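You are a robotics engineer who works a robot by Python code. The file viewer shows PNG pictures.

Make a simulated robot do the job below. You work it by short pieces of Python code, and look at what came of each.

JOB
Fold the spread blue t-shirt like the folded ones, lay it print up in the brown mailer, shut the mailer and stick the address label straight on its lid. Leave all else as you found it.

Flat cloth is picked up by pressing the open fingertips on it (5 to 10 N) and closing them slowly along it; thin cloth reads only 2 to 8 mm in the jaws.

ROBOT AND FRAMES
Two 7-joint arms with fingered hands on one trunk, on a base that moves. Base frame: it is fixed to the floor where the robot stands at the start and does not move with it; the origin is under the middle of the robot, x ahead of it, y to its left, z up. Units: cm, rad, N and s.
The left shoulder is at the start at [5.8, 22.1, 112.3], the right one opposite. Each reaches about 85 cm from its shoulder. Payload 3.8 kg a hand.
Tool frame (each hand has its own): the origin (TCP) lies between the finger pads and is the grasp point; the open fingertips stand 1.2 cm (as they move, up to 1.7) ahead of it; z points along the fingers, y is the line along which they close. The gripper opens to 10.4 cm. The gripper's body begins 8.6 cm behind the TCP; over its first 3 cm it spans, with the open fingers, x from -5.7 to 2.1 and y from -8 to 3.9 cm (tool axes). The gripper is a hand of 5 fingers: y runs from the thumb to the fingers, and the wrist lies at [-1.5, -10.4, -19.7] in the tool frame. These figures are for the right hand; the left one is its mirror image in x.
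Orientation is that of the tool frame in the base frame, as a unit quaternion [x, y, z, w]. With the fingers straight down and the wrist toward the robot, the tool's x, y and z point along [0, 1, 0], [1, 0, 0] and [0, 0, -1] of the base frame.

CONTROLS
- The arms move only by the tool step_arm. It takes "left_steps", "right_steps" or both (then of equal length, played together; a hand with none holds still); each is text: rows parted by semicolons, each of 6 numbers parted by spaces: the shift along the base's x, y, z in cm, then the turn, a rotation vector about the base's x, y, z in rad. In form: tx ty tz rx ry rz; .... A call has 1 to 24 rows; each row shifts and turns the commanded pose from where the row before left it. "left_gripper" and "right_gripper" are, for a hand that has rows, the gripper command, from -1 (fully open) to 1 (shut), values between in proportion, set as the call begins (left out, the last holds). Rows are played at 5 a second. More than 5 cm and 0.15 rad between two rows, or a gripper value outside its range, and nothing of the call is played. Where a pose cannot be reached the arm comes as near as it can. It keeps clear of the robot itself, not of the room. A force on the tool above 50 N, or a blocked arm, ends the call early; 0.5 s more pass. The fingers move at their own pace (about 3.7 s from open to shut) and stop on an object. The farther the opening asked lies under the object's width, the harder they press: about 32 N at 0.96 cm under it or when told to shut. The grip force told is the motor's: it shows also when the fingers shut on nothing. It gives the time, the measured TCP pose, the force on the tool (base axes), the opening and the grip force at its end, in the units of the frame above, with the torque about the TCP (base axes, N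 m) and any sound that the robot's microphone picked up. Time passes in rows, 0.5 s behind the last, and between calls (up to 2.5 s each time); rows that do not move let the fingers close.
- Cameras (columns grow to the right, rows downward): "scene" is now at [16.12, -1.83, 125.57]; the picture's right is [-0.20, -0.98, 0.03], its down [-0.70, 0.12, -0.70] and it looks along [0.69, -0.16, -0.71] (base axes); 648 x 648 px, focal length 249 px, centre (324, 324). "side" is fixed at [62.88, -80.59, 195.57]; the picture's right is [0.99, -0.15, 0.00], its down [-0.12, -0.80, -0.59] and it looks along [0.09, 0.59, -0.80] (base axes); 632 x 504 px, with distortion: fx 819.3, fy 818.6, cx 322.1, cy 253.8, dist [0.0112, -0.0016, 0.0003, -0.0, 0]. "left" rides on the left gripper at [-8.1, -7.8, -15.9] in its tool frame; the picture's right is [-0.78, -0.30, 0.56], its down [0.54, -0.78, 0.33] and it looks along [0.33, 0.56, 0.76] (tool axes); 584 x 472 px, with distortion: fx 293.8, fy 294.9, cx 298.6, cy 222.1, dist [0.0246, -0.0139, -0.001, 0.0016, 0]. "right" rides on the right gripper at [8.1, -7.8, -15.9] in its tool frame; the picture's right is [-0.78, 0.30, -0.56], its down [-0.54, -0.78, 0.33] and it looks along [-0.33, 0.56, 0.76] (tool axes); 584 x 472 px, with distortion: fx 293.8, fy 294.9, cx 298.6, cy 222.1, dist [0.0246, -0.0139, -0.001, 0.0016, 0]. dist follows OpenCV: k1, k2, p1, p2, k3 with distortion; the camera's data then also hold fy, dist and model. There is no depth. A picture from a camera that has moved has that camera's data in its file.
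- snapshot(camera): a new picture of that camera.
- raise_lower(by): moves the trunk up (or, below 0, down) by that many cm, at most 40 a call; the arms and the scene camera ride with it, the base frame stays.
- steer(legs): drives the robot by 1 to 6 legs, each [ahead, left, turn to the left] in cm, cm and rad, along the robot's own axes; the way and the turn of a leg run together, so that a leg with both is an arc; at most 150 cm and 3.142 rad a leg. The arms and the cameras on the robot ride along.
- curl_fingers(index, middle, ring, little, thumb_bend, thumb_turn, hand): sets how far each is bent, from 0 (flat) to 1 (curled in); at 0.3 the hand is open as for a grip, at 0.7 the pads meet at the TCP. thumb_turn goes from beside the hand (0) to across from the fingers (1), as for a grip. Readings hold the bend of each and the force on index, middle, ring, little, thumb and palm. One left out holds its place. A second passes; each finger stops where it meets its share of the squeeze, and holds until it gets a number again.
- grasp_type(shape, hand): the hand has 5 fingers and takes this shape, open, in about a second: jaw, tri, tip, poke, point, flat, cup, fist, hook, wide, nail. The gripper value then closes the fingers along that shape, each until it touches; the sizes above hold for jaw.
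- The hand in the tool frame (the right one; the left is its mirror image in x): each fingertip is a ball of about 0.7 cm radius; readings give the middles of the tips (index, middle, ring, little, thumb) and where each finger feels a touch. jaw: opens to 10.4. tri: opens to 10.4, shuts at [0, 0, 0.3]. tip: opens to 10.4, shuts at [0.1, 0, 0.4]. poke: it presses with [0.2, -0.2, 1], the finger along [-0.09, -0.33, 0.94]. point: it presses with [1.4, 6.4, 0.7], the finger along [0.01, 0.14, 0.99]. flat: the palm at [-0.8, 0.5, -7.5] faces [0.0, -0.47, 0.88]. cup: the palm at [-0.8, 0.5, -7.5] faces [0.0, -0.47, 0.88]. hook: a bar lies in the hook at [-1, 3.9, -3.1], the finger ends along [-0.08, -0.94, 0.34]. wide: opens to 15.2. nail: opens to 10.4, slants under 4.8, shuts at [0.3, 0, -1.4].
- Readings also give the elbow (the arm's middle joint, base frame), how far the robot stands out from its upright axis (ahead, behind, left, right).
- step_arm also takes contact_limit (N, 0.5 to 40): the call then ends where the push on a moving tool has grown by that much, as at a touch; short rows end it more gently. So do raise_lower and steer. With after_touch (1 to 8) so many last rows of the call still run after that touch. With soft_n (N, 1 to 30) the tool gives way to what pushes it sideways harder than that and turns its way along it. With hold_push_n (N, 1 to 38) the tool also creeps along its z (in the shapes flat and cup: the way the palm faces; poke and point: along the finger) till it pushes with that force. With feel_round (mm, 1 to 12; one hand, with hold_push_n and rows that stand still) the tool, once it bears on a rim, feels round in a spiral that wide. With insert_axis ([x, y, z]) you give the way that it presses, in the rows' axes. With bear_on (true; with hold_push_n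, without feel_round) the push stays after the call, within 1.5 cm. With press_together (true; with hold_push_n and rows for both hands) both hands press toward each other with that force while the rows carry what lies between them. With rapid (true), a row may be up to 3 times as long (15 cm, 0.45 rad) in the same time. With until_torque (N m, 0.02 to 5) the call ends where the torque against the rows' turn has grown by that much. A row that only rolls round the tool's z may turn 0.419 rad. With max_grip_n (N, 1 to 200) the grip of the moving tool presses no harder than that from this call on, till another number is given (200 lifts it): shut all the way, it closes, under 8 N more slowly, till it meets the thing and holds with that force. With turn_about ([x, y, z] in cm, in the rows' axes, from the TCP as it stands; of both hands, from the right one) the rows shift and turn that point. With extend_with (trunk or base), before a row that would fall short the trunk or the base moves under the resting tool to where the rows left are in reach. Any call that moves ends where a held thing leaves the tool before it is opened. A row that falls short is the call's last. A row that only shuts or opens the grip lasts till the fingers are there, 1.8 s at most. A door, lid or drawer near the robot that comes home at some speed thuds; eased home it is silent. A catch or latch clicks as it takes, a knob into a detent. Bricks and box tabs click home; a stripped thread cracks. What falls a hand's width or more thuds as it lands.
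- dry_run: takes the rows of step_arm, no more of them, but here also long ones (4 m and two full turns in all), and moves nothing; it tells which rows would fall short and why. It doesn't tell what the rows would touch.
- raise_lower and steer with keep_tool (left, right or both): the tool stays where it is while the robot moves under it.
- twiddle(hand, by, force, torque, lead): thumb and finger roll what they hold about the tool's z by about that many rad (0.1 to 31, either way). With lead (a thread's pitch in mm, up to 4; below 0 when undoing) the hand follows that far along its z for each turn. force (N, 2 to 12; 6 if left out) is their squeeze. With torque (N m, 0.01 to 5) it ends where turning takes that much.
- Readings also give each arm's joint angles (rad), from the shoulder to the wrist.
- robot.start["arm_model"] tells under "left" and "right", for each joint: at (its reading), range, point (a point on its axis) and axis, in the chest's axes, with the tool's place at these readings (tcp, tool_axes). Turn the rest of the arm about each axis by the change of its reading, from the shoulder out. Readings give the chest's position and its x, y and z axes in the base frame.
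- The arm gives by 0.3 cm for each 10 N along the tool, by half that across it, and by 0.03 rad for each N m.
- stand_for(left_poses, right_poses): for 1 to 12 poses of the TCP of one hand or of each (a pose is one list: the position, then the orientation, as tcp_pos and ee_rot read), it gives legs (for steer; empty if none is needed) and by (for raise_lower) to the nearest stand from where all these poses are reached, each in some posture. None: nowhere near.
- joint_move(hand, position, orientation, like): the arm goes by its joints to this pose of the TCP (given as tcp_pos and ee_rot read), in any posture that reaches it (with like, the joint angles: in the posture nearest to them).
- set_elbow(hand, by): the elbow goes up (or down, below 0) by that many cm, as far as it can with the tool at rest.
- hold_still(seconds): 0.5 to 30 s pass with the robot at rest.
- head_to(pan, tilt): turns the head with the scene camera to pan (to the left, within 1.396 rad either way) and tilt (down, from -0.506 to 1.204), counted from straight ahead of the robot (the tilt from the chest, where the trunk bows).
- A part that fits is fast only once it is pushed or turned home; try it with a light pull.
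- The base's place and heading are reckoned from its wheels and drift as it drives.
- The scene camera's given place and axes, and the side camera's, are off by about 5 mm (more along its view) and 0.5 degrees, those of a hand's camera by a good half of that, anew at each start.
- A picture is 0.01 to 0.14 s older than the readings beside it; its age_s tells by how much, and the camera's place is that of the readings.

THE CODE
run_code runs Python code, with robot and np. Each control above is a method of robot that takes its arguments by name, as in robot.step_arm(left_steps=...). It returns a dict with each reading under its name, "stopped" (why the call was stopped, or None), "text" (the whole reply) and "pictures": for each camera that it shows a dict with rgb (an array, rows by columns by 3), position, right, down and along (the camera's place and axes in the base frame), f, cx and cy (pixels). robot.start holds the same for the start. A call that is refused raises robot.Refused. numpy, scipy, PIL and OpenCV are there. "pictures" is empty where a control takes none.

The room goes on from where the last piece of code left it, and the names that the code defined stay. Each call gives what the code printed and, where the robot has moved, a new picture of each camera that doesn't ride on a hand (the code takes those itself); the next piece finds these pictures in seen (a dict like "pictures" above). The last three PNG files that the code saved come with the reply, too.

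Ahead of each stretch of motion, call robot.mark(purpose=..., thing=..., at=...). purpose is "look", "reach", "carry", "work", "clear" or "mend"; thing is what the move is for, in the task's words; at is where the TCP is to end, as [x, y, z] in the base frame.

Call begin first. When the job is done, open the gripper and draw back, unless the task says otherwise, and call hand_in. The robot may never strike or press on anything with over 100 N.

Request:
begin()

```text
The code runs in /workdir/runs/start0.
time_s: 0.0
left_tcp_pos: [48.78, 8.95, 111.32]
left_ee_rot: [0.705, 0.71, -0.001, 0.001]
left_contact_force: [0.0, 0.0, 0.0]
left_torque: [0.0, 0.0, 0.0]
left_gripper_width: 10.38
left_finger_force: 0.1
left_shape: jaw
left_bend: [0.3, 0.3, 0.3, 0.3, 0.3, 0.97]
left_finger forces: [0.0, 0.0, 0.0, 0.0, 0.1, 0.1]
left_fingertips: [[-0.58, 5.79, 0.28], [1.12, 5.88, 0.4], [2.8, 5.89, -0.02], [4.29, 5.6, -1.87], [0.0, -5.91, 0.11]]
left_joint angles: [2.005, 0.733, -1.285, 1.97, 1.321, -1.702, 1.189]
left_elbow: [28.4, 39.51, 119.21]
right_tcp_pos: [46.09, -32.43, 107.5]
right_ee_rot: [0.705, 0.71, 0.0, 0.0]
right_contact_force: [0.0, 0.0, 0.0]
right_torque: [0.0, 0.0, 0.0]
right_gripper_width: 10.38
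right_finger_force: 0.0
right_shape: jaw
right_bend: [0.3, 0.3, 0.3, 0.3, 0.3, 0.97]
right_finger forces: [0.0, 0.0, 0.0, 0.0, 0.1, 0.0]
right_fingertips: [[0.65, 5.8, 0.28], [-1.13, 5.91, 0.4], [-2.81, 5.89, -0.03], [-4.37, 5.71, -1.92], [0.01, -5.82, 0.21]]
right_joint angles: [0.984, 1.318, -0.251, 2.128, -1.819, 1.635, -2.545]
right_elbow: [13.6, -50.19, 108.81]
trunk travel left (down, up): [-20.3, 25.4]
robot x, y, heading: [0.06, 0.09, -0.005]
stands out: [56.0, 32.0, 46.0, 58.0]
chest position: [1.91, -0.01, 112.89]
chest axes: [[0.9857, 0.0, -0.1684], [0.0, 1.0, 0.0001], [0.1684, 0.0, 0.9857]]
head pan, tilt: [-0.202, 0.623]
at 0 s; pictures: scene, side
```

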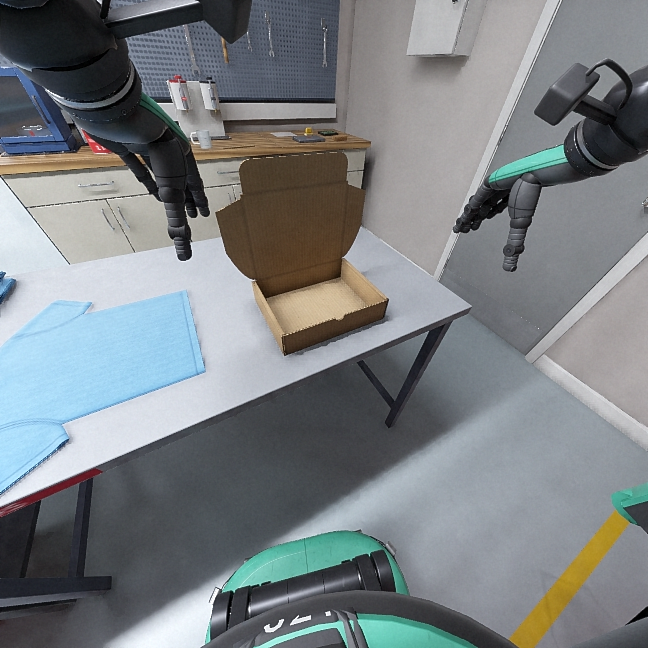

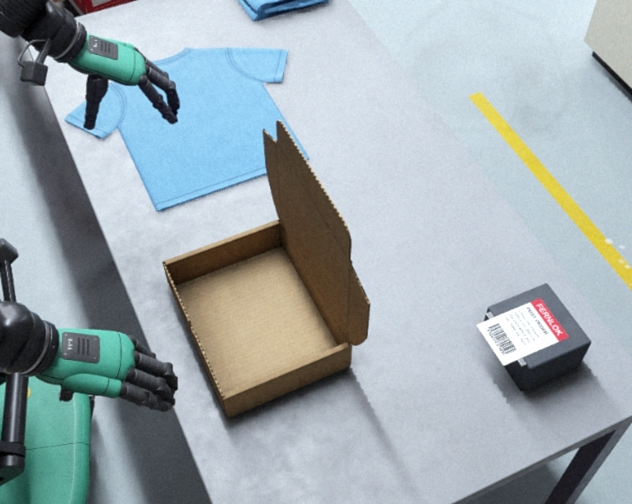

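```python
import json, os
from PIL import Image
print(robot.start.keys())
print(os.getcwd(), os.listdir('.'))
for k,v in robot.start['pictures'].items():
    print(k, {kk:(vv if kk!='rgb' else vv.shape) for kk,vv in v.items()})
print(robot.start['arm_model'])
print([m for m in dir(robot) if not m.startswith('_')])
S0=robot.start['pictures']
for c in ['left','right']:
    r=robot.snapshot(camera=c)
    print(r['text'])
    p=r['pictures'][c]
    print({kk:(vv if kk!='rgb' else vv.shape) for kk,vv in p.items()})
    S0[c]=p
    Image.fromarray(p['rgb']).save(f'{c}0.png')
```

```text
dict_keys(['stopped', 'text', 'time_s', 'left_tcp_pos', 'left_ee_rot', 'left_contact_force', 'left_torque', 'left_gripper_width', 'left_finger_force', 'left_shape', 'left_bend', 'left_finger forces', 'left_fingertips', 'left_joint angles', 'left_elbow', 'right_tcp_pos', 'right_ee_rot', 'right_contact_force', 'right_torque', 'right_gripper_width', 'right_finger_force', 'right_shape', 'right_bend', 'right_finger forces', 'right_fingertips', 'right_joint angles', 'right_elbow', 'trunk travel left (down, up)', 'robot x, y, heading', 'stands out', 'chest position', 'chest axes', 'head pan, tilt', 'pictures', 'arm_model'])
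/workdir/runs/start0 ['now.json', '.link', '.new', '.mark', '.shown', 'printed.txt', 'pics']
scene {'position': array([ 16.12,  -1.83, 125.57]), 'right': array([-0.1982, -0.9796,  0.0338]), 'down': array([-0.6997,  0.1172, -0.7048]), 'along': array([ 0.6864, -0.1633, -0.7086]), 'f': 249.3, 'cx': 324.0, 'cy': 324.0, 'age_s': 0.113, 'rgb': (648, 648, 3)}
right {'position': array([ 38.2 , -24.34, 123.41]), 'right': array([ 0.3031, -0.7737,  0.5563]), 'down': array([-0.7724, -0.5414, -0.3321]), 'along': array([ 0.5581, -0.329 , -0.7618]), 'f': 293.8, 'cx': 298.6, 'cy': 222.1, 'fy': 294.9, 'dist': array([ 0.0246, -0.0139, -0.001 ,  0.0016,  0.    ]), 'model': 'radial', 'age_s': 0.123, 'rgb': (472, 584, 3)}
left {'position': array([ 41.07,   0.86, 127.3 ]), 'right': array([-0.2905, -0.7801, -0.5541]), 'down': array([-0.7813,  0.5277, -0.3335]), 'along': array([ 0.5525,  0.336 , -0.7628]), 'f': 293.8, 'cx': 298.6, 'cy': 222.1, 'fy': 294.9, 'dist': array([ 0.0246, -0.0139, -0.001 ,  0.0016,  0.    ]), 'model': 'radial', 'age_s': 0.105, 'rgb': (472, 584, 3)}
side {'position': array([ 62.88, -80.59, 195.57]), 'right': array([ 0.9891, -0.1471,  0.    ]), 'down': array([-0.1183, -0.7959, -0.5937]), 'along': array([ 0.0873,  0.5873, -0.8047]), 'f': 819.3, 'cx': 322.1, 'cy': 253.8, 'fy': 818.6, 'dist': array([ 0.0112, -0.0016,  0.0003, -0.    ,  0.    ]), 'model': 'radial', 'age_s': 0.108, 'rgb': (504, 632, 3)}
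{'left': {'at': [2.00451, 0.73269, -1.28543, 1.9703, 1.32034, -1.70082, 1.18822], 'range': [[-1.15192, 2.96706], [-0.40143, 2.56563], [-2.56563, 2.56563], [0.03491, 2.51327], [-2.86234, 2.86234], [-2.00713, 2.00713], [-3.00197, 3.00197]], 'point': [[3.97, 15.21, 0.02], [3.97, 22.12, 0.02], [9.88, 27.98, 2.76], [25.04, 39.54, 10.7], [29.14, 30.91, 15.96], [32.82, 10.46, 24.04], [36.82, 10.46, 20.27]], 'axis': [[0.0, -1.0, 0.0001], [-0.4205, 0.0001, 0.9073], [-0.6745, -0.6689, -0.3125], [0.5743, -0.2093, -0.7914], [-0.1651, 0.9173, -0.3624], [-0.6345, -0.3801, -0.673], [-0.7273, -0.0011, 0.6863]], 'slides': [False, False, False, False, False, False, False], 'tcp': [46.44, 8.96, 6.36], 'tool_axes': [[-0.0059, 1.0, -0.0045], [0.9858, 0.0065, 0.1678], [0.1678, -0.0035, -0.9858]]}, 'right': {'at': [0.98437, 1.31703, -0.2522, 2.12791, -1.81933, 1.63625, -2.54539], 'range': [[-1.15192, 2.96706], [-0.40143, 2.56563], [-2.56563, 2.56563], [0.03491, 2.51327], [-2.86234, 2.86234], [-2.00713, 2.00713], [-3.00197, 3.00197]], 'point': [[3.97, -15.2, 0.02], [3.97, -22.1, 0.02], [5.8, -30.58, -1.19], [12.26, -50.19, -2.04], [19.34, -46.59, 5.43], [30.82, -33.99, 19.81], [34.82, -33.96, 16.03]], 'axis': [[0.0, -1.0, 0.0001], [-0.5532, 0.0, -0.833], [0.2092, -0.968, -0.1389], [-0.6428, -0.2431, 0.7264], [0.5149, 0.565, 0.6447], [-0.3916, 0.824, -0.4094], [0.7273, 0.0046, -0.6863]], 'slides': [False, False, False, False, False, False, False], 'tcp': [44.42, -32.41, 2.11], 'tool_axes': [[-0.0076, 1.0, -0.0012], [0.9858, 0.0077, 0.1678], [0.1678, 0.0001, -0.9858]]}}
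['Refused', 'start']
taken
{'position': array([ 41.07,   0.86, 127.3 ]), 'right': array([-0.2905, -0.7801, -0.5541]), 'down': array([-0.7813,  0.5277, -0.3335]), 'along': array([ 0.5525,  0.336 , -0.7628]), 'f': 293.8, 'cx': 298.6, 'cy': 222.1, 'fy': 294.9, 'dist': array([ 0.0246, -0.0139, -0.001 ,  0.0016,  0.    ]), 'model': 'radial', 'age_s': 0.105, 'rgb': (472, 584, 3)}
taken
{'position': array([ 38.2 , -24.34, 123.41]), 'right': array([ 0.3031, -0.7737,  0.5563]), 'down': array([-0.7724, -0.5414, -0.3321]), 'along': array([ 0.5581, -0.329 , -0.7618]), 'f': 293.8, 'cx': 298.6, 'cy': 222.1, 'fy': 294.9, 'dist': array([ 0.0246, -0.0139, -0.001 ,  0.0016,  0.    ]), 'model': 'radial', 'age_s': 0.123, 'rgb': (472, 584, 3)}
at 0 s; pictures: left0.png, right0.png
```

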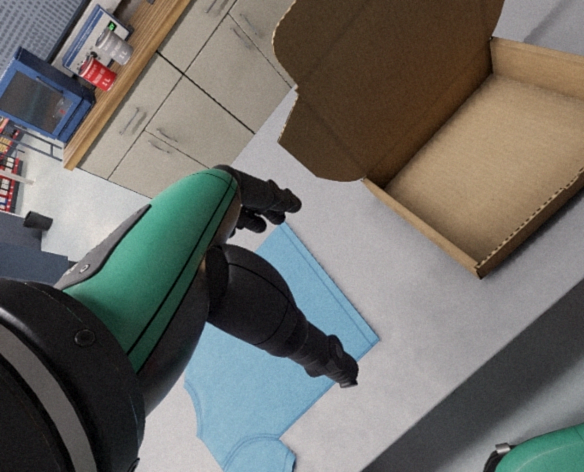

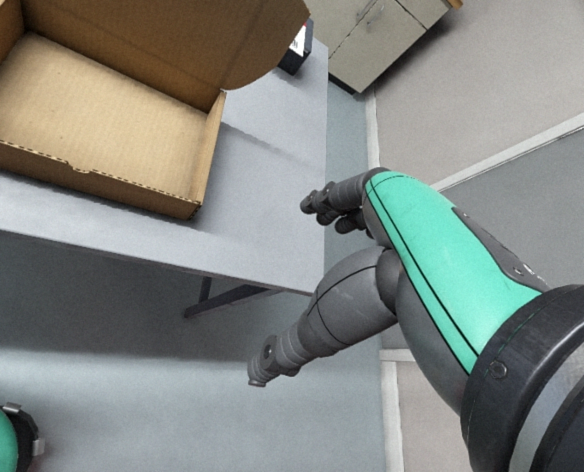

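```python
import cv2
from scipy.spatial.transform import Rotation as Rot
def ray(p,u,v):
    K=np.array([[p['f'],0,p['cx']],[0,p.get('fy',p['f']),p['cy']],[0,0,1]])
    d=np.array(p.get('dist',np.zeros(5)),float)
    q=cv2.undistortPoints(np.array([[[u,v]]],float),K,d)[0,0]
    r=q[0]*np.array(p['right'])+q[1]*np.array(p['down'])+np.array(p['along'])
    return np.array(p['position'],float), r/np.linalg.norm(r)
def onz(p,u,v,z):
    o,r=ray(p,u,v); return o+r*(z-o[2])/r[2]
def tri(*obs):
    A=np.zeros((3,3));b=np.zeros(3);L=[]
    for p,u,v in obs:
        o,r=ray(p,u,v);M=np.eye(3)-np.outer(r,r);A+=M;b+=M@o;L.append((o,M))
    x=np.linalg.solve(A,b)
    return x.round(2),[round(float(np.linalg.norm(M@(x-o))),2) for o,M in L]
def proj(p,X):
    X=np.atleast_2d(np.array(X,float))-np.array(p['position'])
    R=np.array([p['right'],p['down'],p['along']])
    c=X@R.T
    x=c[:,0]/c[:,2];y=c[:,1]/c[:,2]
    k1,k2,p1,p2,k3=p.get('dist',np.zeros(5))
    r2=x*x+y*y;f=1+k1*r2+k2*r2**2+k3*r2**3
    xd=x*f+2*p1*x*y+p2*(r2+2*x*x);yd=y*f+p1*(r2+2*y*y)+2*p2*x*y
    return np.stack([p['f']*xd+p['cx'],p.get('fy',p['f'])*yd+p['cy']],1)
def zoom(p,x0,y0,x1,y1,s,name,grid=20,pts=None,gamma=1.0):
    im=p['rgb'][y0:y1,x0:x1]
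    if gamma!=1.0: im=(255*(im/255.)**gamma).astype(np.uint8)
    im=cv2.resize(im,None,fx=s,fy=s,interpolation=cv2.INTER_CUBIC).copy()
    if grid:
        for x in range((x0//grid+1)*grid,x1,grid):
            X=int((x-x0+0.5)*s); cv2.line(im,(X,0),(X,8),(255,0,0),1); cv2.putText(im,str(x),(X-12,20),0,0.38,(255,0,0),1)
        for y in range((y0//grid+1)*grid,y1,grid):
            Y=int((y-y0+0.5)*s); cv2.line(im,(0,Y),(8,Y),(255,0,0),1); cv2.putText(im,str(y),(10,Y+4),0,0.38,(255,0,0),1)
        for x in range((x0//grid+1)*grid,x1,grid):
            for y in range((y0//grid+1)*grid,y1,grid):
                cv2.circle(im,(int((x-x0+0.5)*s),int((y-y0+0.5)*s)),1,(255,0,0),-1)
    if pts is not None:
        for u,v in proj(p,pts):
            cv2.circle(im,(int((u-x0+0.5)*s),int((v-y0+0.5)*s)),3,(0,255,0),1)
    Image.fromarray(im).save(name)
zoom(S0['side'],40,0,360,230,3,'a.png')
zoom(S0['side'],140,100,400,430,3,'b.png')
zoom(S0['scene'],200,130,420,370,4,'c.png',gamma=0.7)
```

```text
at 0 s; pictures: a.png, b.png, c.png
```

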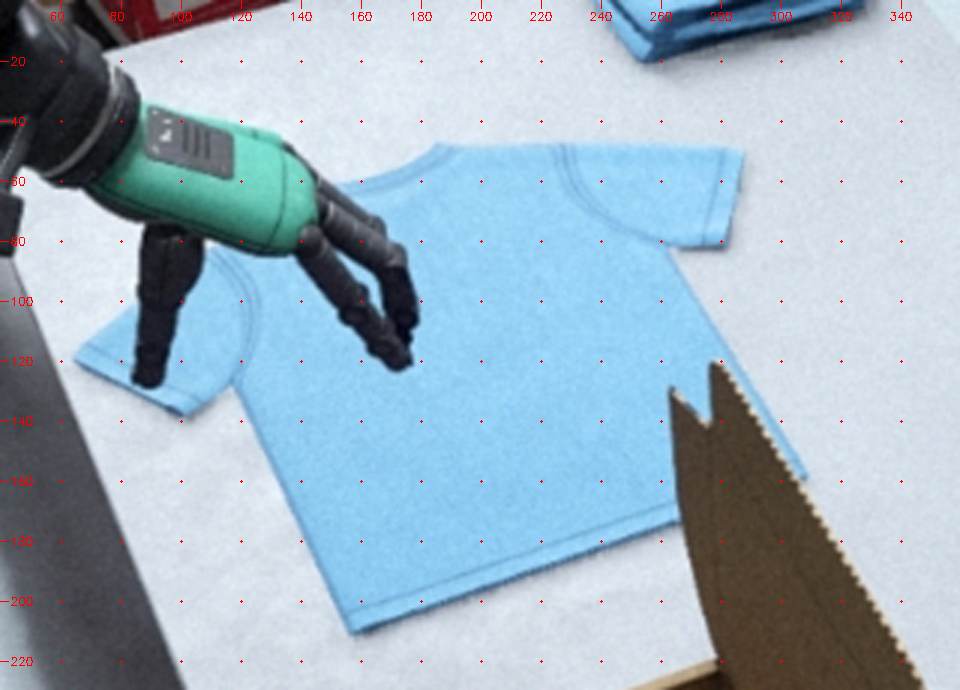

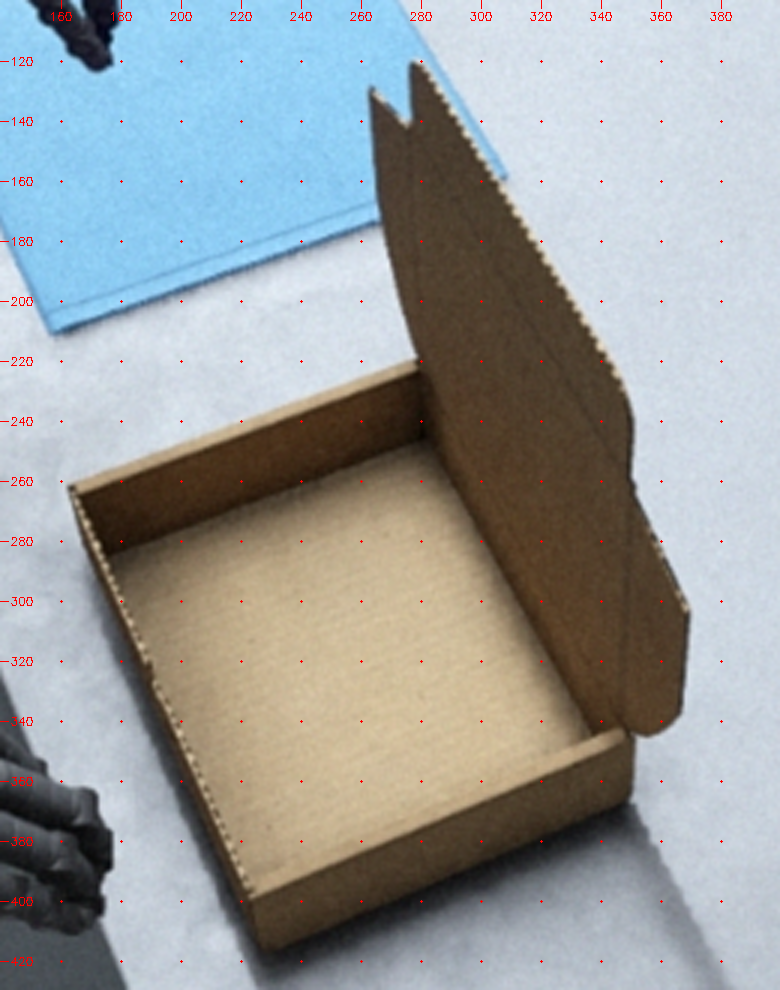

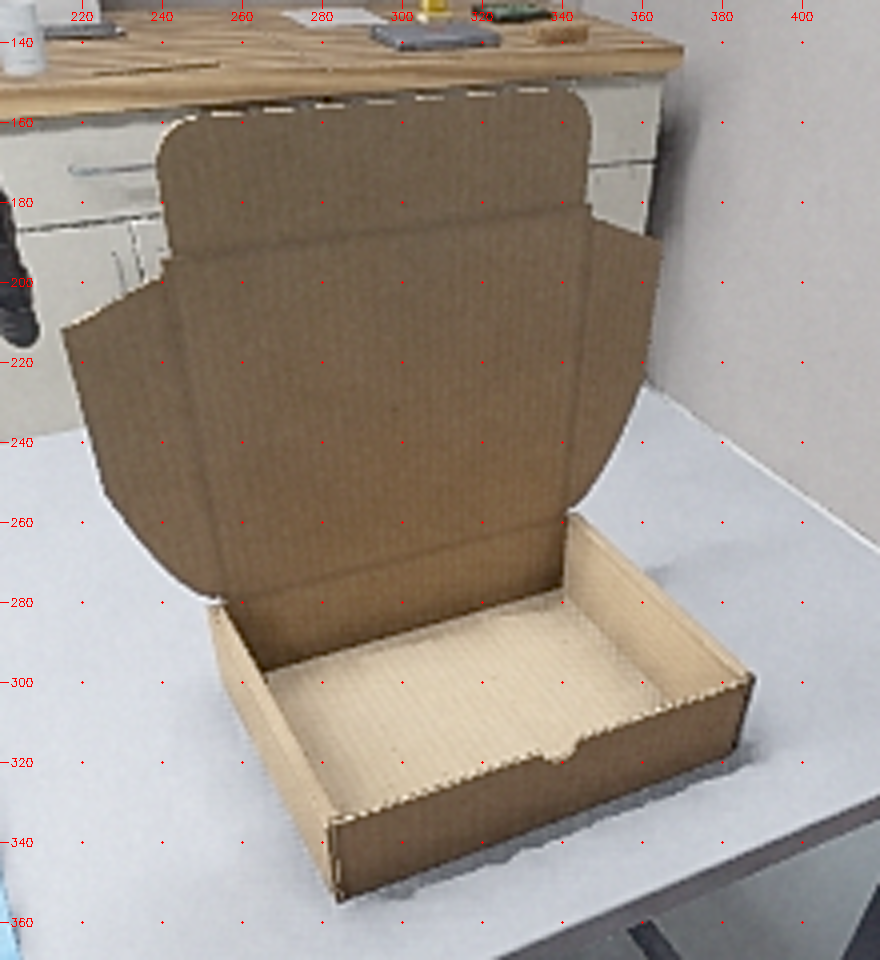

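```python
sc,sd,lf,rt=S0['scene'],S0['side'],S0['left'],S0['right']
print('box FL top',tri((sc,282,334),(sd,163,262)))
print('box FR top',tri((sc,388,298),(sd,224,398)))
print('box FR bot',tri((sc,384,317),(sd,228,417)))
print('box BL top',tri((sc,253,280),(sd,279,220)))
print('box BR top',tri((sc,342,257),(sd,350,343)))
print('hem near',tri((sc,205,372),(sd,157,211),(lf,380,339)))
print('hem far',tri((sc,188,290),(sd,309,159),(lf,285,222)))
print('lid wing L',tri((sc,215,212),(sd,263,129)))
print('lid wing R',tri((sc,365,190),(sd,369,303)))
print('sleeve far',tri((sc,92,302),(sd,283,82)))
print('sleeve near',tri((sc,69,439),(sd,102,139)))
robot.mark(purpose='look',thing='blue t-shirt and the folded ones',at=[48.8,9,111.3])
r=robot.head_to(pan=0.75,tilt=0.55)
print(r['text'])
```

```text
box FL top (array([49.11, -1.53, 90.15]), [0.01, 0.01])
box FR top (array([ 56.84, -26.38,  89.56]), [0.01, 0.01])
box FR bot (array([ 56.79, -26.6 ,  83.61]), [0.08, 0.08])
box BL top (array([68.22,  4.05, 90.05]), [0.24, 0.24])
box BR top (array([ 76.01, -20.26,  89.64]), [0.06, 0.06])
hem near (array([47.7 , 14.35, 83.83]), [0.33, 0.15, 0.25])
hem far (array([75.48, 22.67, 83.45]), [0.77, 0.57, 0.73])
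lid wing L (array([ 67.05,   8.35, 106.78]), [0.34, 0.34])
lid wing R (array([ 77.24, -24.59, 106.51]), [0.26, 0.26])
sleeve far (array([73.5 , 43.76, 84.08]), [0.29, 0.29])
sleeve near (array([38.  , 32.75, 84.51]), [0.21, 0.21])
time_s: 1.6
left_tcp_pos: [48.78, 8.95, 111.32]
left_ee_rot: [0.705, 0.71, -0.001, 0.001]
left_contact_force: [-0.1, 0.0, -0.1]
left_torque: [0.0, -0.02, 0.0]
left_gripper_width: 10.38
left_finger_force: 0.0
left_shape: jaw
left_bend: [0.3, 0.3, 0.3, 0.3, 0.3, 0.97]
left_finger forces: [0.0, 0.1, 0.1, 0.0, 0.1, 0.0]
left_fingertips: [[-0.58, 5.79, 0.28], [1.12, 5.88, 0.4], [2.8, 5.89, -0.02], [4.29, 5.6, -1.87], [0.0, -5.91, 0.11]]
left_joint angles: [2.005, 0.733, -1.285, 1.97, 1.321, -1.702, 1.189]
left_elbow: [28.4, 39.51, 119.21]
right_tcp_pos: [46.09, -32.43, 107.5]
right_ee_rot: [0.705, 0.71, 0.0, 0.0]
right_contact_force: [0.1, 0.0, 0.0]
right_torque: [0.0, 0.01, 0.0]
right_gripper_width: 10.38
right_finger_force: 0.1
right_shape: jaw
right_bend: [0.3, 0.3, 0.3, 0.3, 0.3, 0.97]
right_finger forces: [0.1, 0.0, 0.0, 0.0, 0.0, 0.0]
right_fingertips: [[0.65, 5.8, 0.28], [-1.13, 5.91, 0.4], [-2.81, 5.89, -0.03], [-4.37, 5.71, -1.92], [0.01, -5.82, 0.21]]
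right_joint angles: [0.984, 1.318, -0.251, 2.128, -1.819, 1.635, -2.545]
right_elbow: [13.6, -50.19, 108.81]
trunk travel left (down, up): [-20.3, 25.4]
robot x, y, heading: [0.06, 0.09, -0.005]
stands out: [56.0, 32.0, 46.0, 58.0]
chest position: [1.9, -0.01, 112.89]
chest axes: [[0.9857, 0.0, -0.1684], [0.0, 1.0, 0.0001], [0.1684, -0.0001, 0.9857]]
head pan, tilt: [0.75, 0.55]
at 2 s; pictures: scene, side
```

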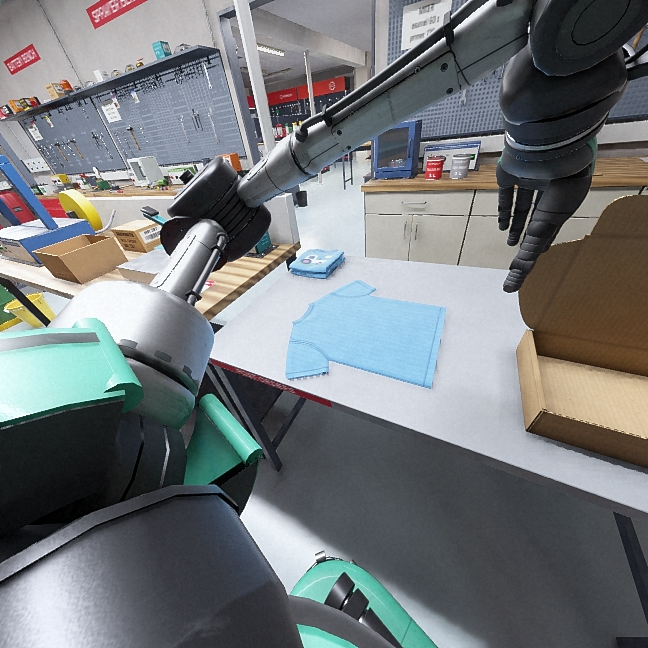

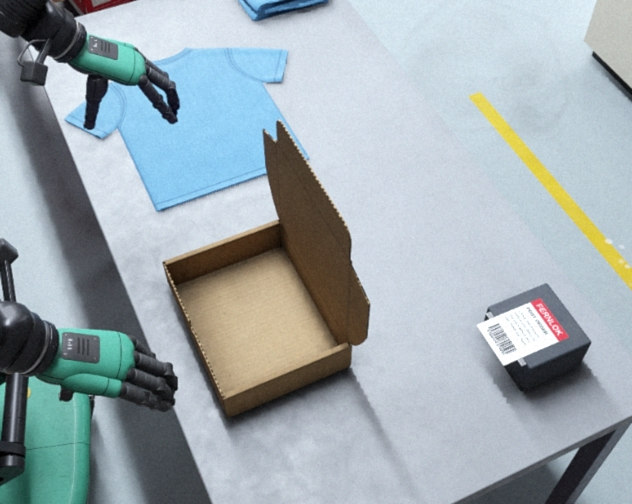

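```python
S1=dict(seen)
zoom(S1['scene'],275,235,365,295,10,'a.png',grid=10)
def topview(p,x0,x1,y0,y1,z,s,name,grid=5,gamma=1.0,pts=None):
    # up = +x, left=+y
    xs=np.arange(x1,x0,-1/s);ys=np.arange(y1,y0,-1/s)
    X,Y=np.meshgrid(xs,ys,indexing='ij')
    uv=proj(p,np.stack([X.ravel(),Y.ravel(),np.full(X.size,z)],1)).reshape(X.shape+(2,)).astype(np.float32)
    im=cv2.remap(p['rgb'],uv[...,0],uv[...,1],cv2.INTER_CUBIC)
    if gamma!=1.0: im=(255*(im/255.)**gamma).astype(np.uint8)
    if grid:
        for x in range(int(np.ceil(x0/grid))*grid,int(x1),grid):
            cv2.putText(im,str(x),(2,int((x1-x)*s)+4),0,0.4,(255,0,0),1)
            for y in range(int(np.ceil(y0/grid))*grid,int(y1),grid):
                cv2.circle(im,(int((y1-y)*s),int((x1-x)*s)),1,(255,0,0),-1)
        for y in range(int(np.ceil(y0/grid))*grid,int(y1),grid):
            cv2.putText(im,str(y),(int((y1-y)*s)-8,12),0,0.4,(255,0,0),1)
    if pts is not None:
        for q in pts: cv2.circle(im,(int((y1-q[1])*s),int((x1-q[0])*s)),3,(0,200,0),1)
    if name: Image.fromarray(im).save(name)
    return im
topview(S1['scene'],20,110,-10,100,83.7,9,'b.png')
topview(S1['side'],20,120,-55,75,83.7,8,'c.png')
```

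```text
at 2 s; pictures: a.png, b.png, c.png
```

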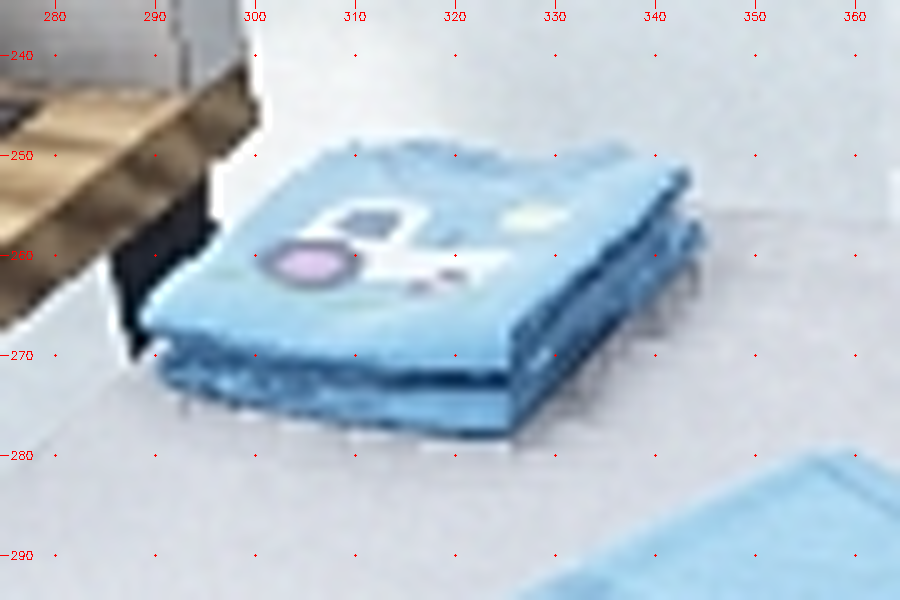

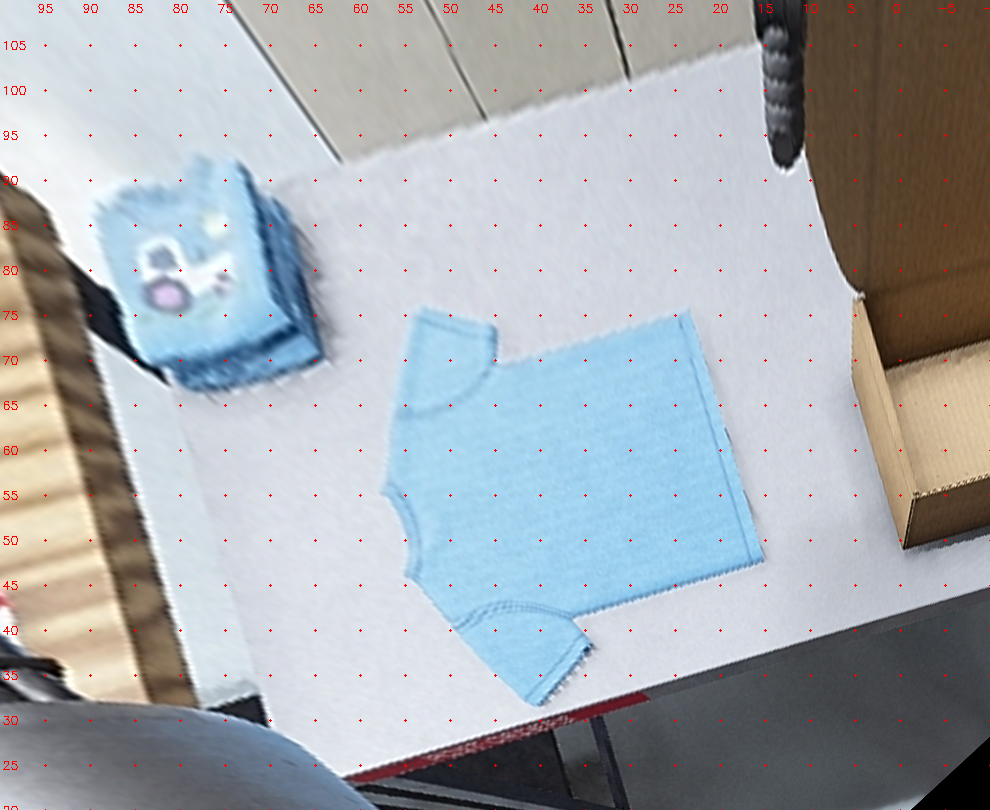

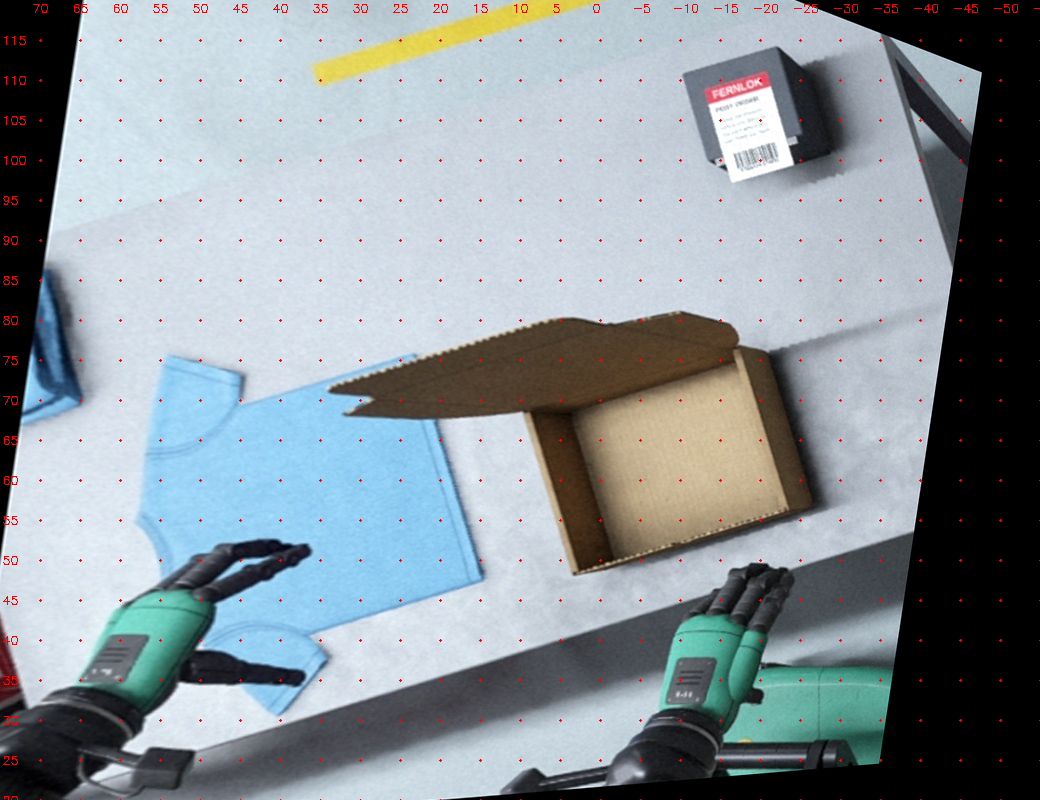

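```python
TH=np.radians(16.5)
RT=Rot.from_rotvec([0,0,TH]).as_matrix()   # table->base
def T2B(p): return RT@np.array(p,float)
def B2T(p): return RT.T@np.array(p,float)
def tcam(p):
    q=dict(p)
    for k in ['position','right','down','along']: q[k]=B2T(p[k])
    return q
ZT=83.7
topview(tcam(S1['scene']),35,100,-5,65,ZT,14,'a.png')
topview(tcam(S1['scene']),75,105,35,65,87.5,28,'b.png',grid=2)
zoom(S1['side'],225,0,345,40,8,'c.png',grid=10)
p=tcam(S1['scene'])
for nm,(u,v) in dict(botNR=(325.5,278.5),botNL=(291,273.5),botFR=(345,259)).items(): print(nm,onz(p,u,v,ZT).round(1))
for z in (86.5,87.5,88.5):
    print(z,[onz(p,u,v,z).round(1)[:2] for u,v in [(325.5,270),(288.5,266),(309,249),(343.5,251.5)]])
```

```text
botNR [85.5 41.3 83.7]
botNL [85.8 56.3 83.7]
botFR [102.2  40.6  83.7]
86.5 [array([86.6, 41.5]), array([86.3, 57.1]), array([102.6,  57.1]), array([102.9,  41.3])]
87.5 [array([84.8, 40.5]), array([84.5, 55.7]), array([100.4,  55.7]), array([100.7,  40.4])]
88.5 [array([83. , 39.5]), array([82.8, 54.4]), array([98.2, 54.3]), array([98.5, 39.4])]
at 2 s; pictures: a.png, b.png, c.png
```

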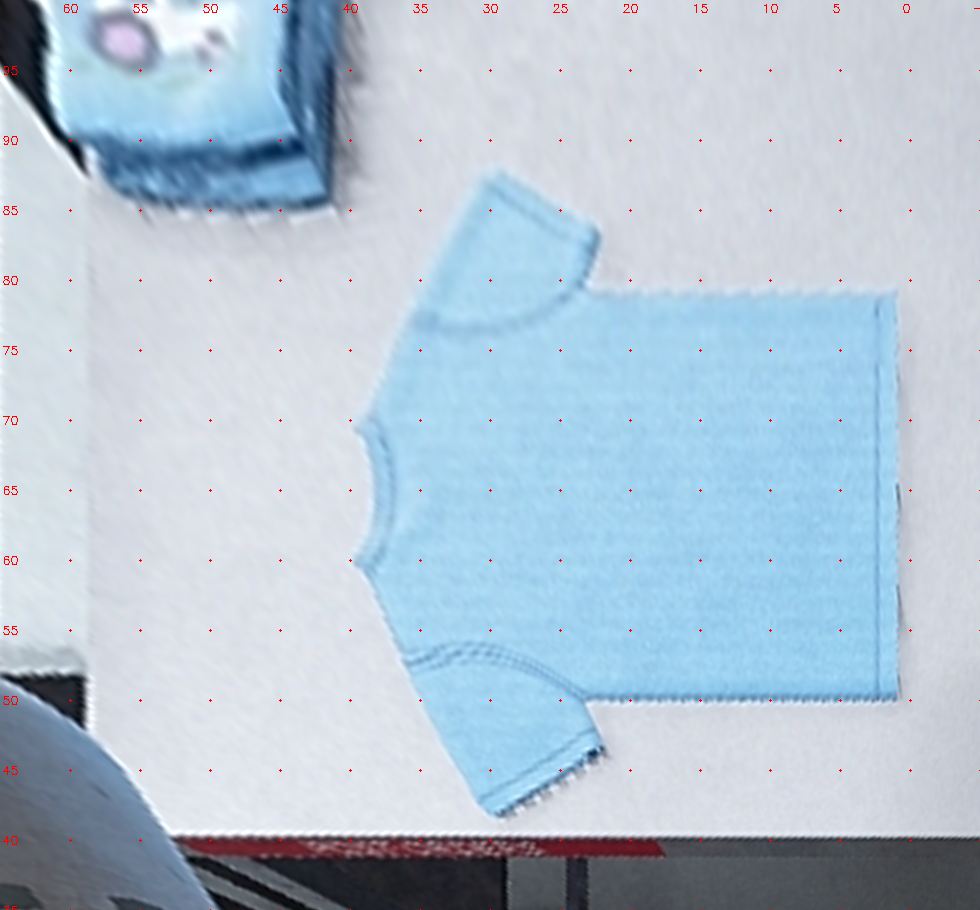

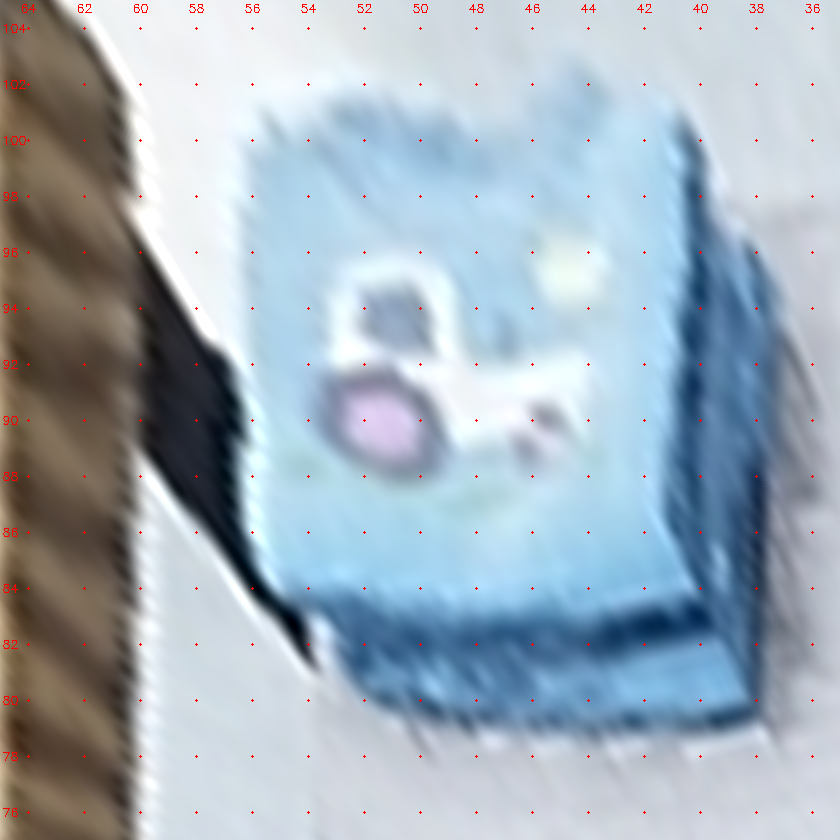

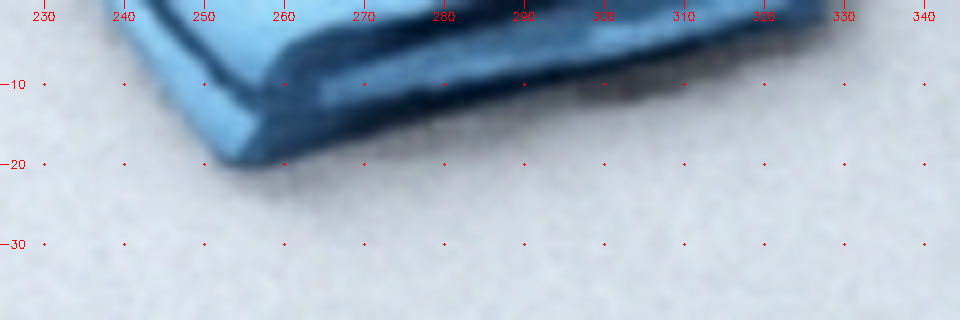

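```python
LAST={}
def keep(r):
    global LAST
    LAST=r; return r
def brief(r,hands=('left','right'),more=False):
    print('t',r['time_s'],'stopped:',r['stopped'])
    for h in hands:
        print(' ',h,'tcpT',B2T(r[h+'_tcp_pos']).round(2),'F_T',B2T(r[h+'_contact_force']).round(1),'w',r[h+'_gripper_width'],'gf',r[h+'_finger_force'],'ff',r[h+'_finger forces'])
        if more: print('     tips',r[h+'_fingertips'],'q',r[h+'_joint angles'],'elbowT',B2T(r[h+'_elbow']).round(0))
    known=('left_','right_','time_s','trunk travel','robot x','stands out','chest ','head pan')
    for l in r['text'].split('\n'):
        if not l.startswith(known): print('  >',l)
        elif ('touch' in l or 'mean' in l): print('  >',l)
def leg_to(aT,bT,head,r):
    x,y,h=r['robot x, y, heading']
    d=T2B([aT,bT,0])[:2]-np.array([x,y]); dth=head-h
    c,s=np.cos(h+dth/2),np.sin(h+dth/2)
    k=1/np.sinc(dth/2/np.pi)
    return [float(k*(c*d[0]+s*d[1])),float(k*(-s*d[0]+c*d[1])),float(dth)]
leg=leg_to(6,17,TH,r); print(leg)
robot.mark(purpose='reach',thing='blue t-shirt',at=T2B([54.8,26,111.3]).tolist())
r=keep(robot.steer(legs=[leg])); brief(r); print(r['robot x, y, heading'])
robot.mark(purpose='look',thing='blue t-shirt',at=r['left_tcp_pos'])
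r=keep(robot.head_to(pan=0.0,tilt=0.6))
```

```text
[3.394345223003323, 17.676232719124993, 0.2929793265790644]
t 3.7 stopped: None
  left tcpT [ 54.43  25.7  111.36] F_T [-0.2 -0.7  0.1] w 10.38 gf 0.1 ff [0.0, 0.0, 0.0, 0.1, 0.0, 0.0]
  right tcpT [ 51.89 -15.67 107.46] F_T [ 0.  -0.3 -0.2] w 10.38 gf 0.0 ff [0.0, 0.1, 0.1, 0.0, 0.0, 0.0]
[0.7, 17.86, 0.286]
at 5 s; pictures: scene, side
```

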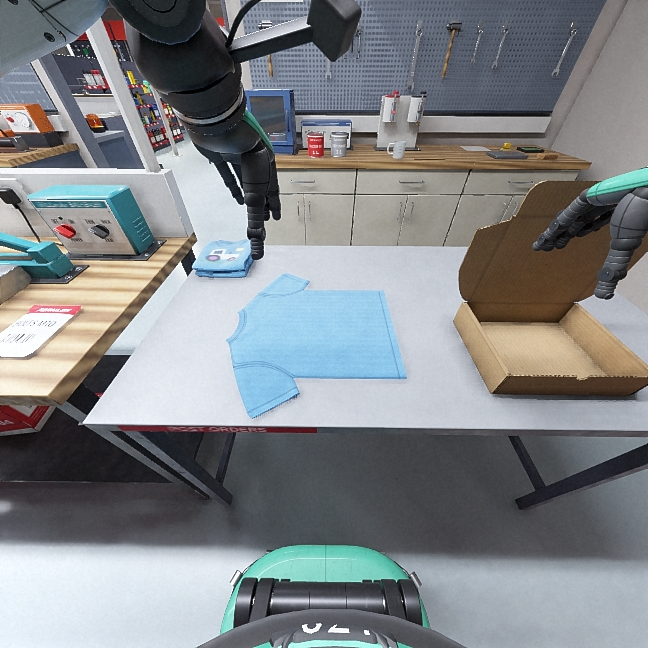

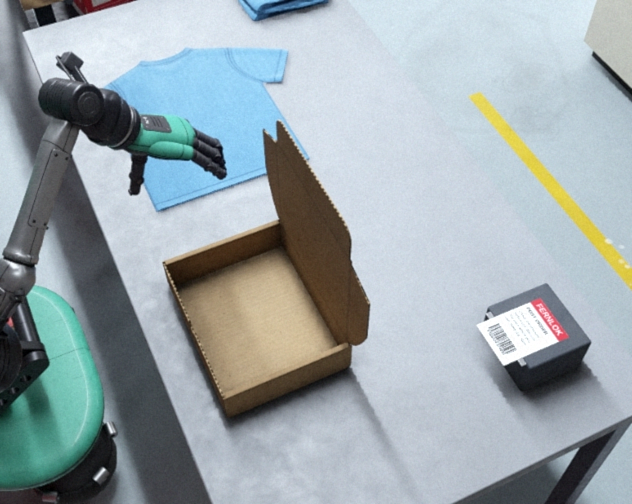

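```python
def snap(c):
    return robot.snapshot(camera=c)['pictures'][c]
S2={c:tcam(snap(c)) for c in ['scene','side','left','right']}
topview(S2['scene'],35,100,-5,65,ZT,14,'a.png')
Image.fromarray(np.hstack([S2['left']['rgb'],S2['right']['rgb']])).save('b.png')
zoom(S2['scene'],180,225,270,290,10,'c.png',grid=10)
```

```text
at 5 s; pictures: a.png, b.png, c.png
```

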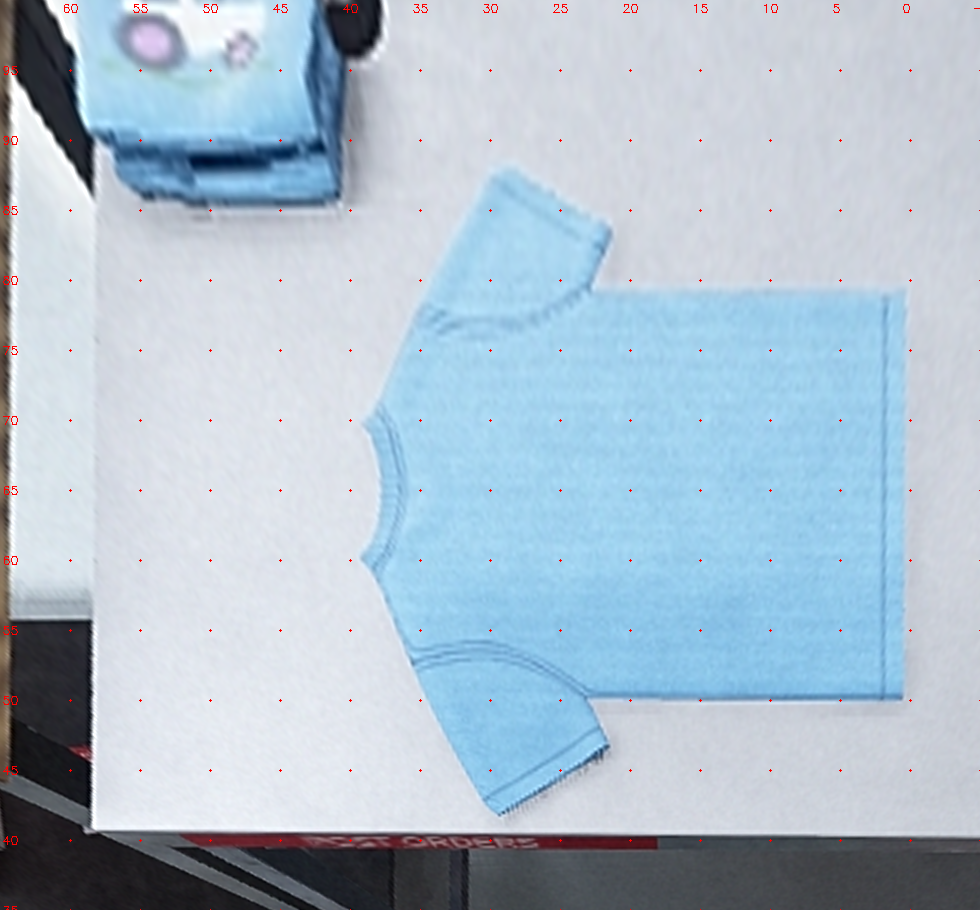

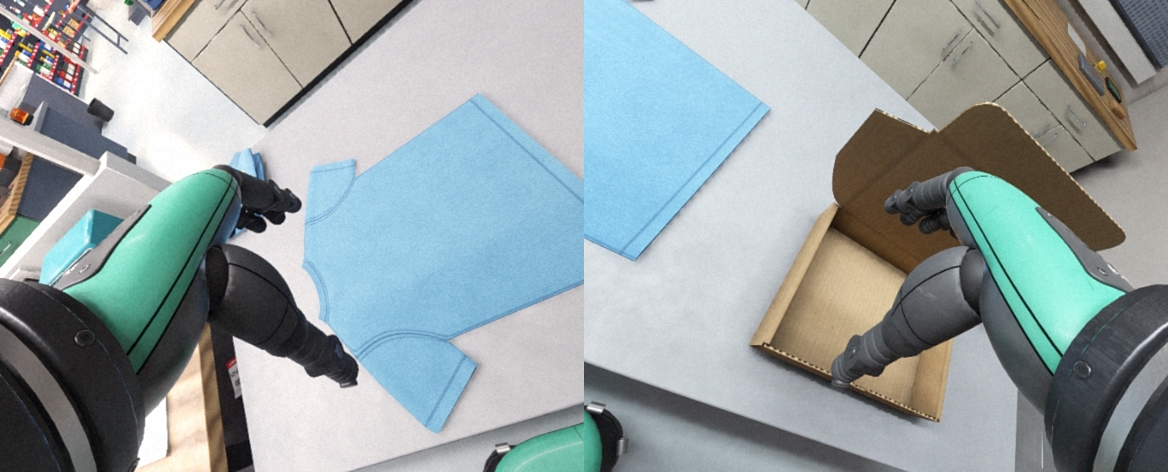

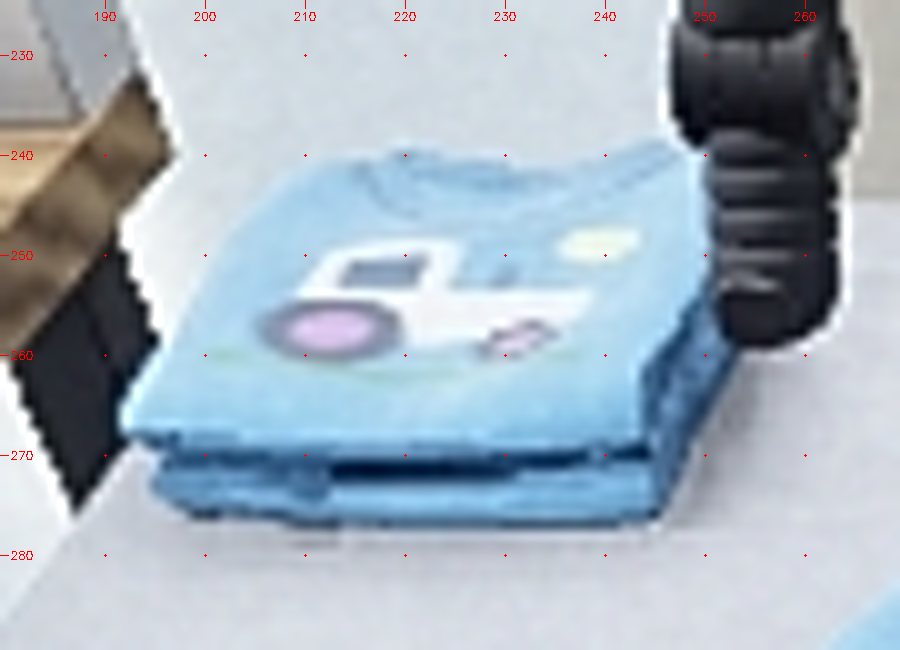

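```python
from scipy.spatial.transform import Slerp, RotationSpline
from scipy.interpolate import PchipInterpolator
R0=Rot.from_matrix(np.array([[0,1,0],[1,0,0],[0,0,-1.]]))
RTr=Rot.from_matrix(RT)
def ori(yaw=0,pitch=0,roll=0):
    # degrees, table axes. pitch>0: fingers point back toward the robot; roll>0: fingers point to the left
    return Rot.from_euler('z',yaw,degrees=True)*Rot.from_euler('y',pitch,degrees=True)*Rot.from_euler('x',roll,degrees=True)*R0
def pose(h,r=None):
    r=r or LAST
    return B2T(r[h+'_tcp_pos']), RTr.inv()*Rot.from_quat(r[h+'_ee_rot'])
def gval(w): return float(np.clip(1-2*w/10.4,-1,1))
def dense(start,wps,m=400):
    P=[np.array(start[0],float)]+[np.array(w[0],float) for w in wps]
    Rs=[start[1]]
    for w in wps: Rs.append(w[1] if w[1] is not None else Rs[-1])
    d=[max(np.linalg.norm(P[i+1]-P[i]),(Rs[i+1]*Rs[i].inv()).magnitude()*30,1e-3) for i in range(len(P)-1)]
    s=np.concatenate([[0],np.cumsum(d)]); L=s[-1]; s/=L
    return PchipInterpolator(s,np.array(P)),Slerp(s,Rot.concatenate(Rs)),L
def ease(n):
    if n<=3: return np.linspace(0,1,n+1)
    v=np.ones(n); v[0]=v[-1]=0.5
    if n>=8: v[0]=v[-1]=0.35; v[1]=v[-2]=0.75
    return np.concatenate([[0],np.cumsum(v)/v.sum()]).clip(0,1)
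def rows_from(P,Rs):
    out=[]
    for i in range(len(P)-1):
        out.append(np.concatenate([T2B(P[i+1]-P[i]),T2B((Rs[i+1]*Rs[i].inv()).as_rotvec())]))
    return np.array(out)
def txt(rows): return '; '.join(' '.join(f'{v:.4f}' for v in r) for r in rows)
def plan(speed=3.5,n=None,starts=None,**hw):
    D={h:dense((starts or {}).get(h) or pose(h),w) for h,w in hw.items()}
    if n is None:
        n=max(2,int(np.ceil(max(d[2] for d in D.values())/speed))+1)
    while True:
        t=ease(n)
        R={h:rows_from(d[0](t),d[1](t)) for h,d in D.items()}
        if all(np.linalg.norm(r[:,:3],axis=1).max()<4.9 and np.linalg.norm(r[:,3:],axis=1).max()<0.147 for r in R.values()): return R
        n+=1
def play(R,grip=None,hold=0,**kw):
    R={h:np.vstack([r,np.zeros((hold,6))]) for h,r in R.items()}
    n=len(next(iter(R.values())))
    for i in range(0,n,24):
        a={h+'_steps':txt(r[i:i+24]) for h,r in R.items()}
        if grip and i==0:
            for h,g in grip.items(): a[h+'_gripper']=g
        r=keep(robot.step_arm(**a,**kw))
        if r['stopped']: break
    return r
def dry(R):
    n=len(next(iter(R.values())))
    k=int(np.ceil(n/24))
    if k>1:
        R2={}
        for h,r in R.items():
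            o=[]
            for i in range(0,n,k):
                q=Rot.identity()
                for x in r[i:i+k]: q=Rot.from_rotvec(x[3:])*q
                o.append(np.concatenate([r[i:i+k,:3].sum(0),q.as_rotvec()]))
            R2[h]=np.array(o)
        R=R2
    r=robot.dry_run(**{h+'_steps':txt(r) for h,r in R.items()})
    print('dry',n,'rows:',r['text'])
def mark(p,thing,atT): robot.mark(purpose=p,thing=thing,at=[float(v) for v in T2B(atT).round(1)])
R=plan(left=[([46,28,95],ori()),([45.9,28,87],ori())],right=[([51.6,0,97],ori()),([51.6,2.7,87],ori())])
dry(R)
R2=plan(left=[([45.9,28,85],ori()),([57,28,93],ori(0,15)),([66,28,87],ori(0,35))],right=[([51.6,2.7,85],ori()),([55,2.7,89],ori(0,15)),([58,2.7,87],ori(0,35))])
dry(R2)
print(pose('left')[1].as_matrix().round(2))
```

```text
dry 10 rows: every row is in reach
left fingertips at the last pose, as now bent (base frame): [[41.8, 41.0, 86.7], [41.4, 42.6, 86.6], [41.0, 44.3, 87.0], [40.3, 45.6, 88.9], [30.4, 38.2, 86.8]]
right fingertips at the last pose, as now bent (base frame): [[54.1, 19.5, 86.7], [54.6, 17.9, 86.6], [55.1, 16.3, 87.0], [55.4, 14.8, 88.9], [43.0, 15.6, 86.8]]
dry 21 rows: every row is in reach
left fingertips at the last pose, as now bent (base frame): [[59.8, 46.3, 83.4], [59.4, 48.0, 83.3], [59.2, 49.7, 83.6], [59.6, 51.4, 85.3], [50.5, 44.2, 90.2]]
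right fingertips at the last pose, as now bent (base frame): [[59.0, 21.0, 83.5], [59.5, 19.3, 83.3], [60.2, 17.8, 83.7], [61.6, 16.6, 85.3], [50.1, 17.7, 90.2]]
[[-0.01  1.   -0.  ]
 [ 1.    0.01 -0.  ]
 [-0.   -0.   -1.  ]]
at 5 s; pictures: scene, side
```

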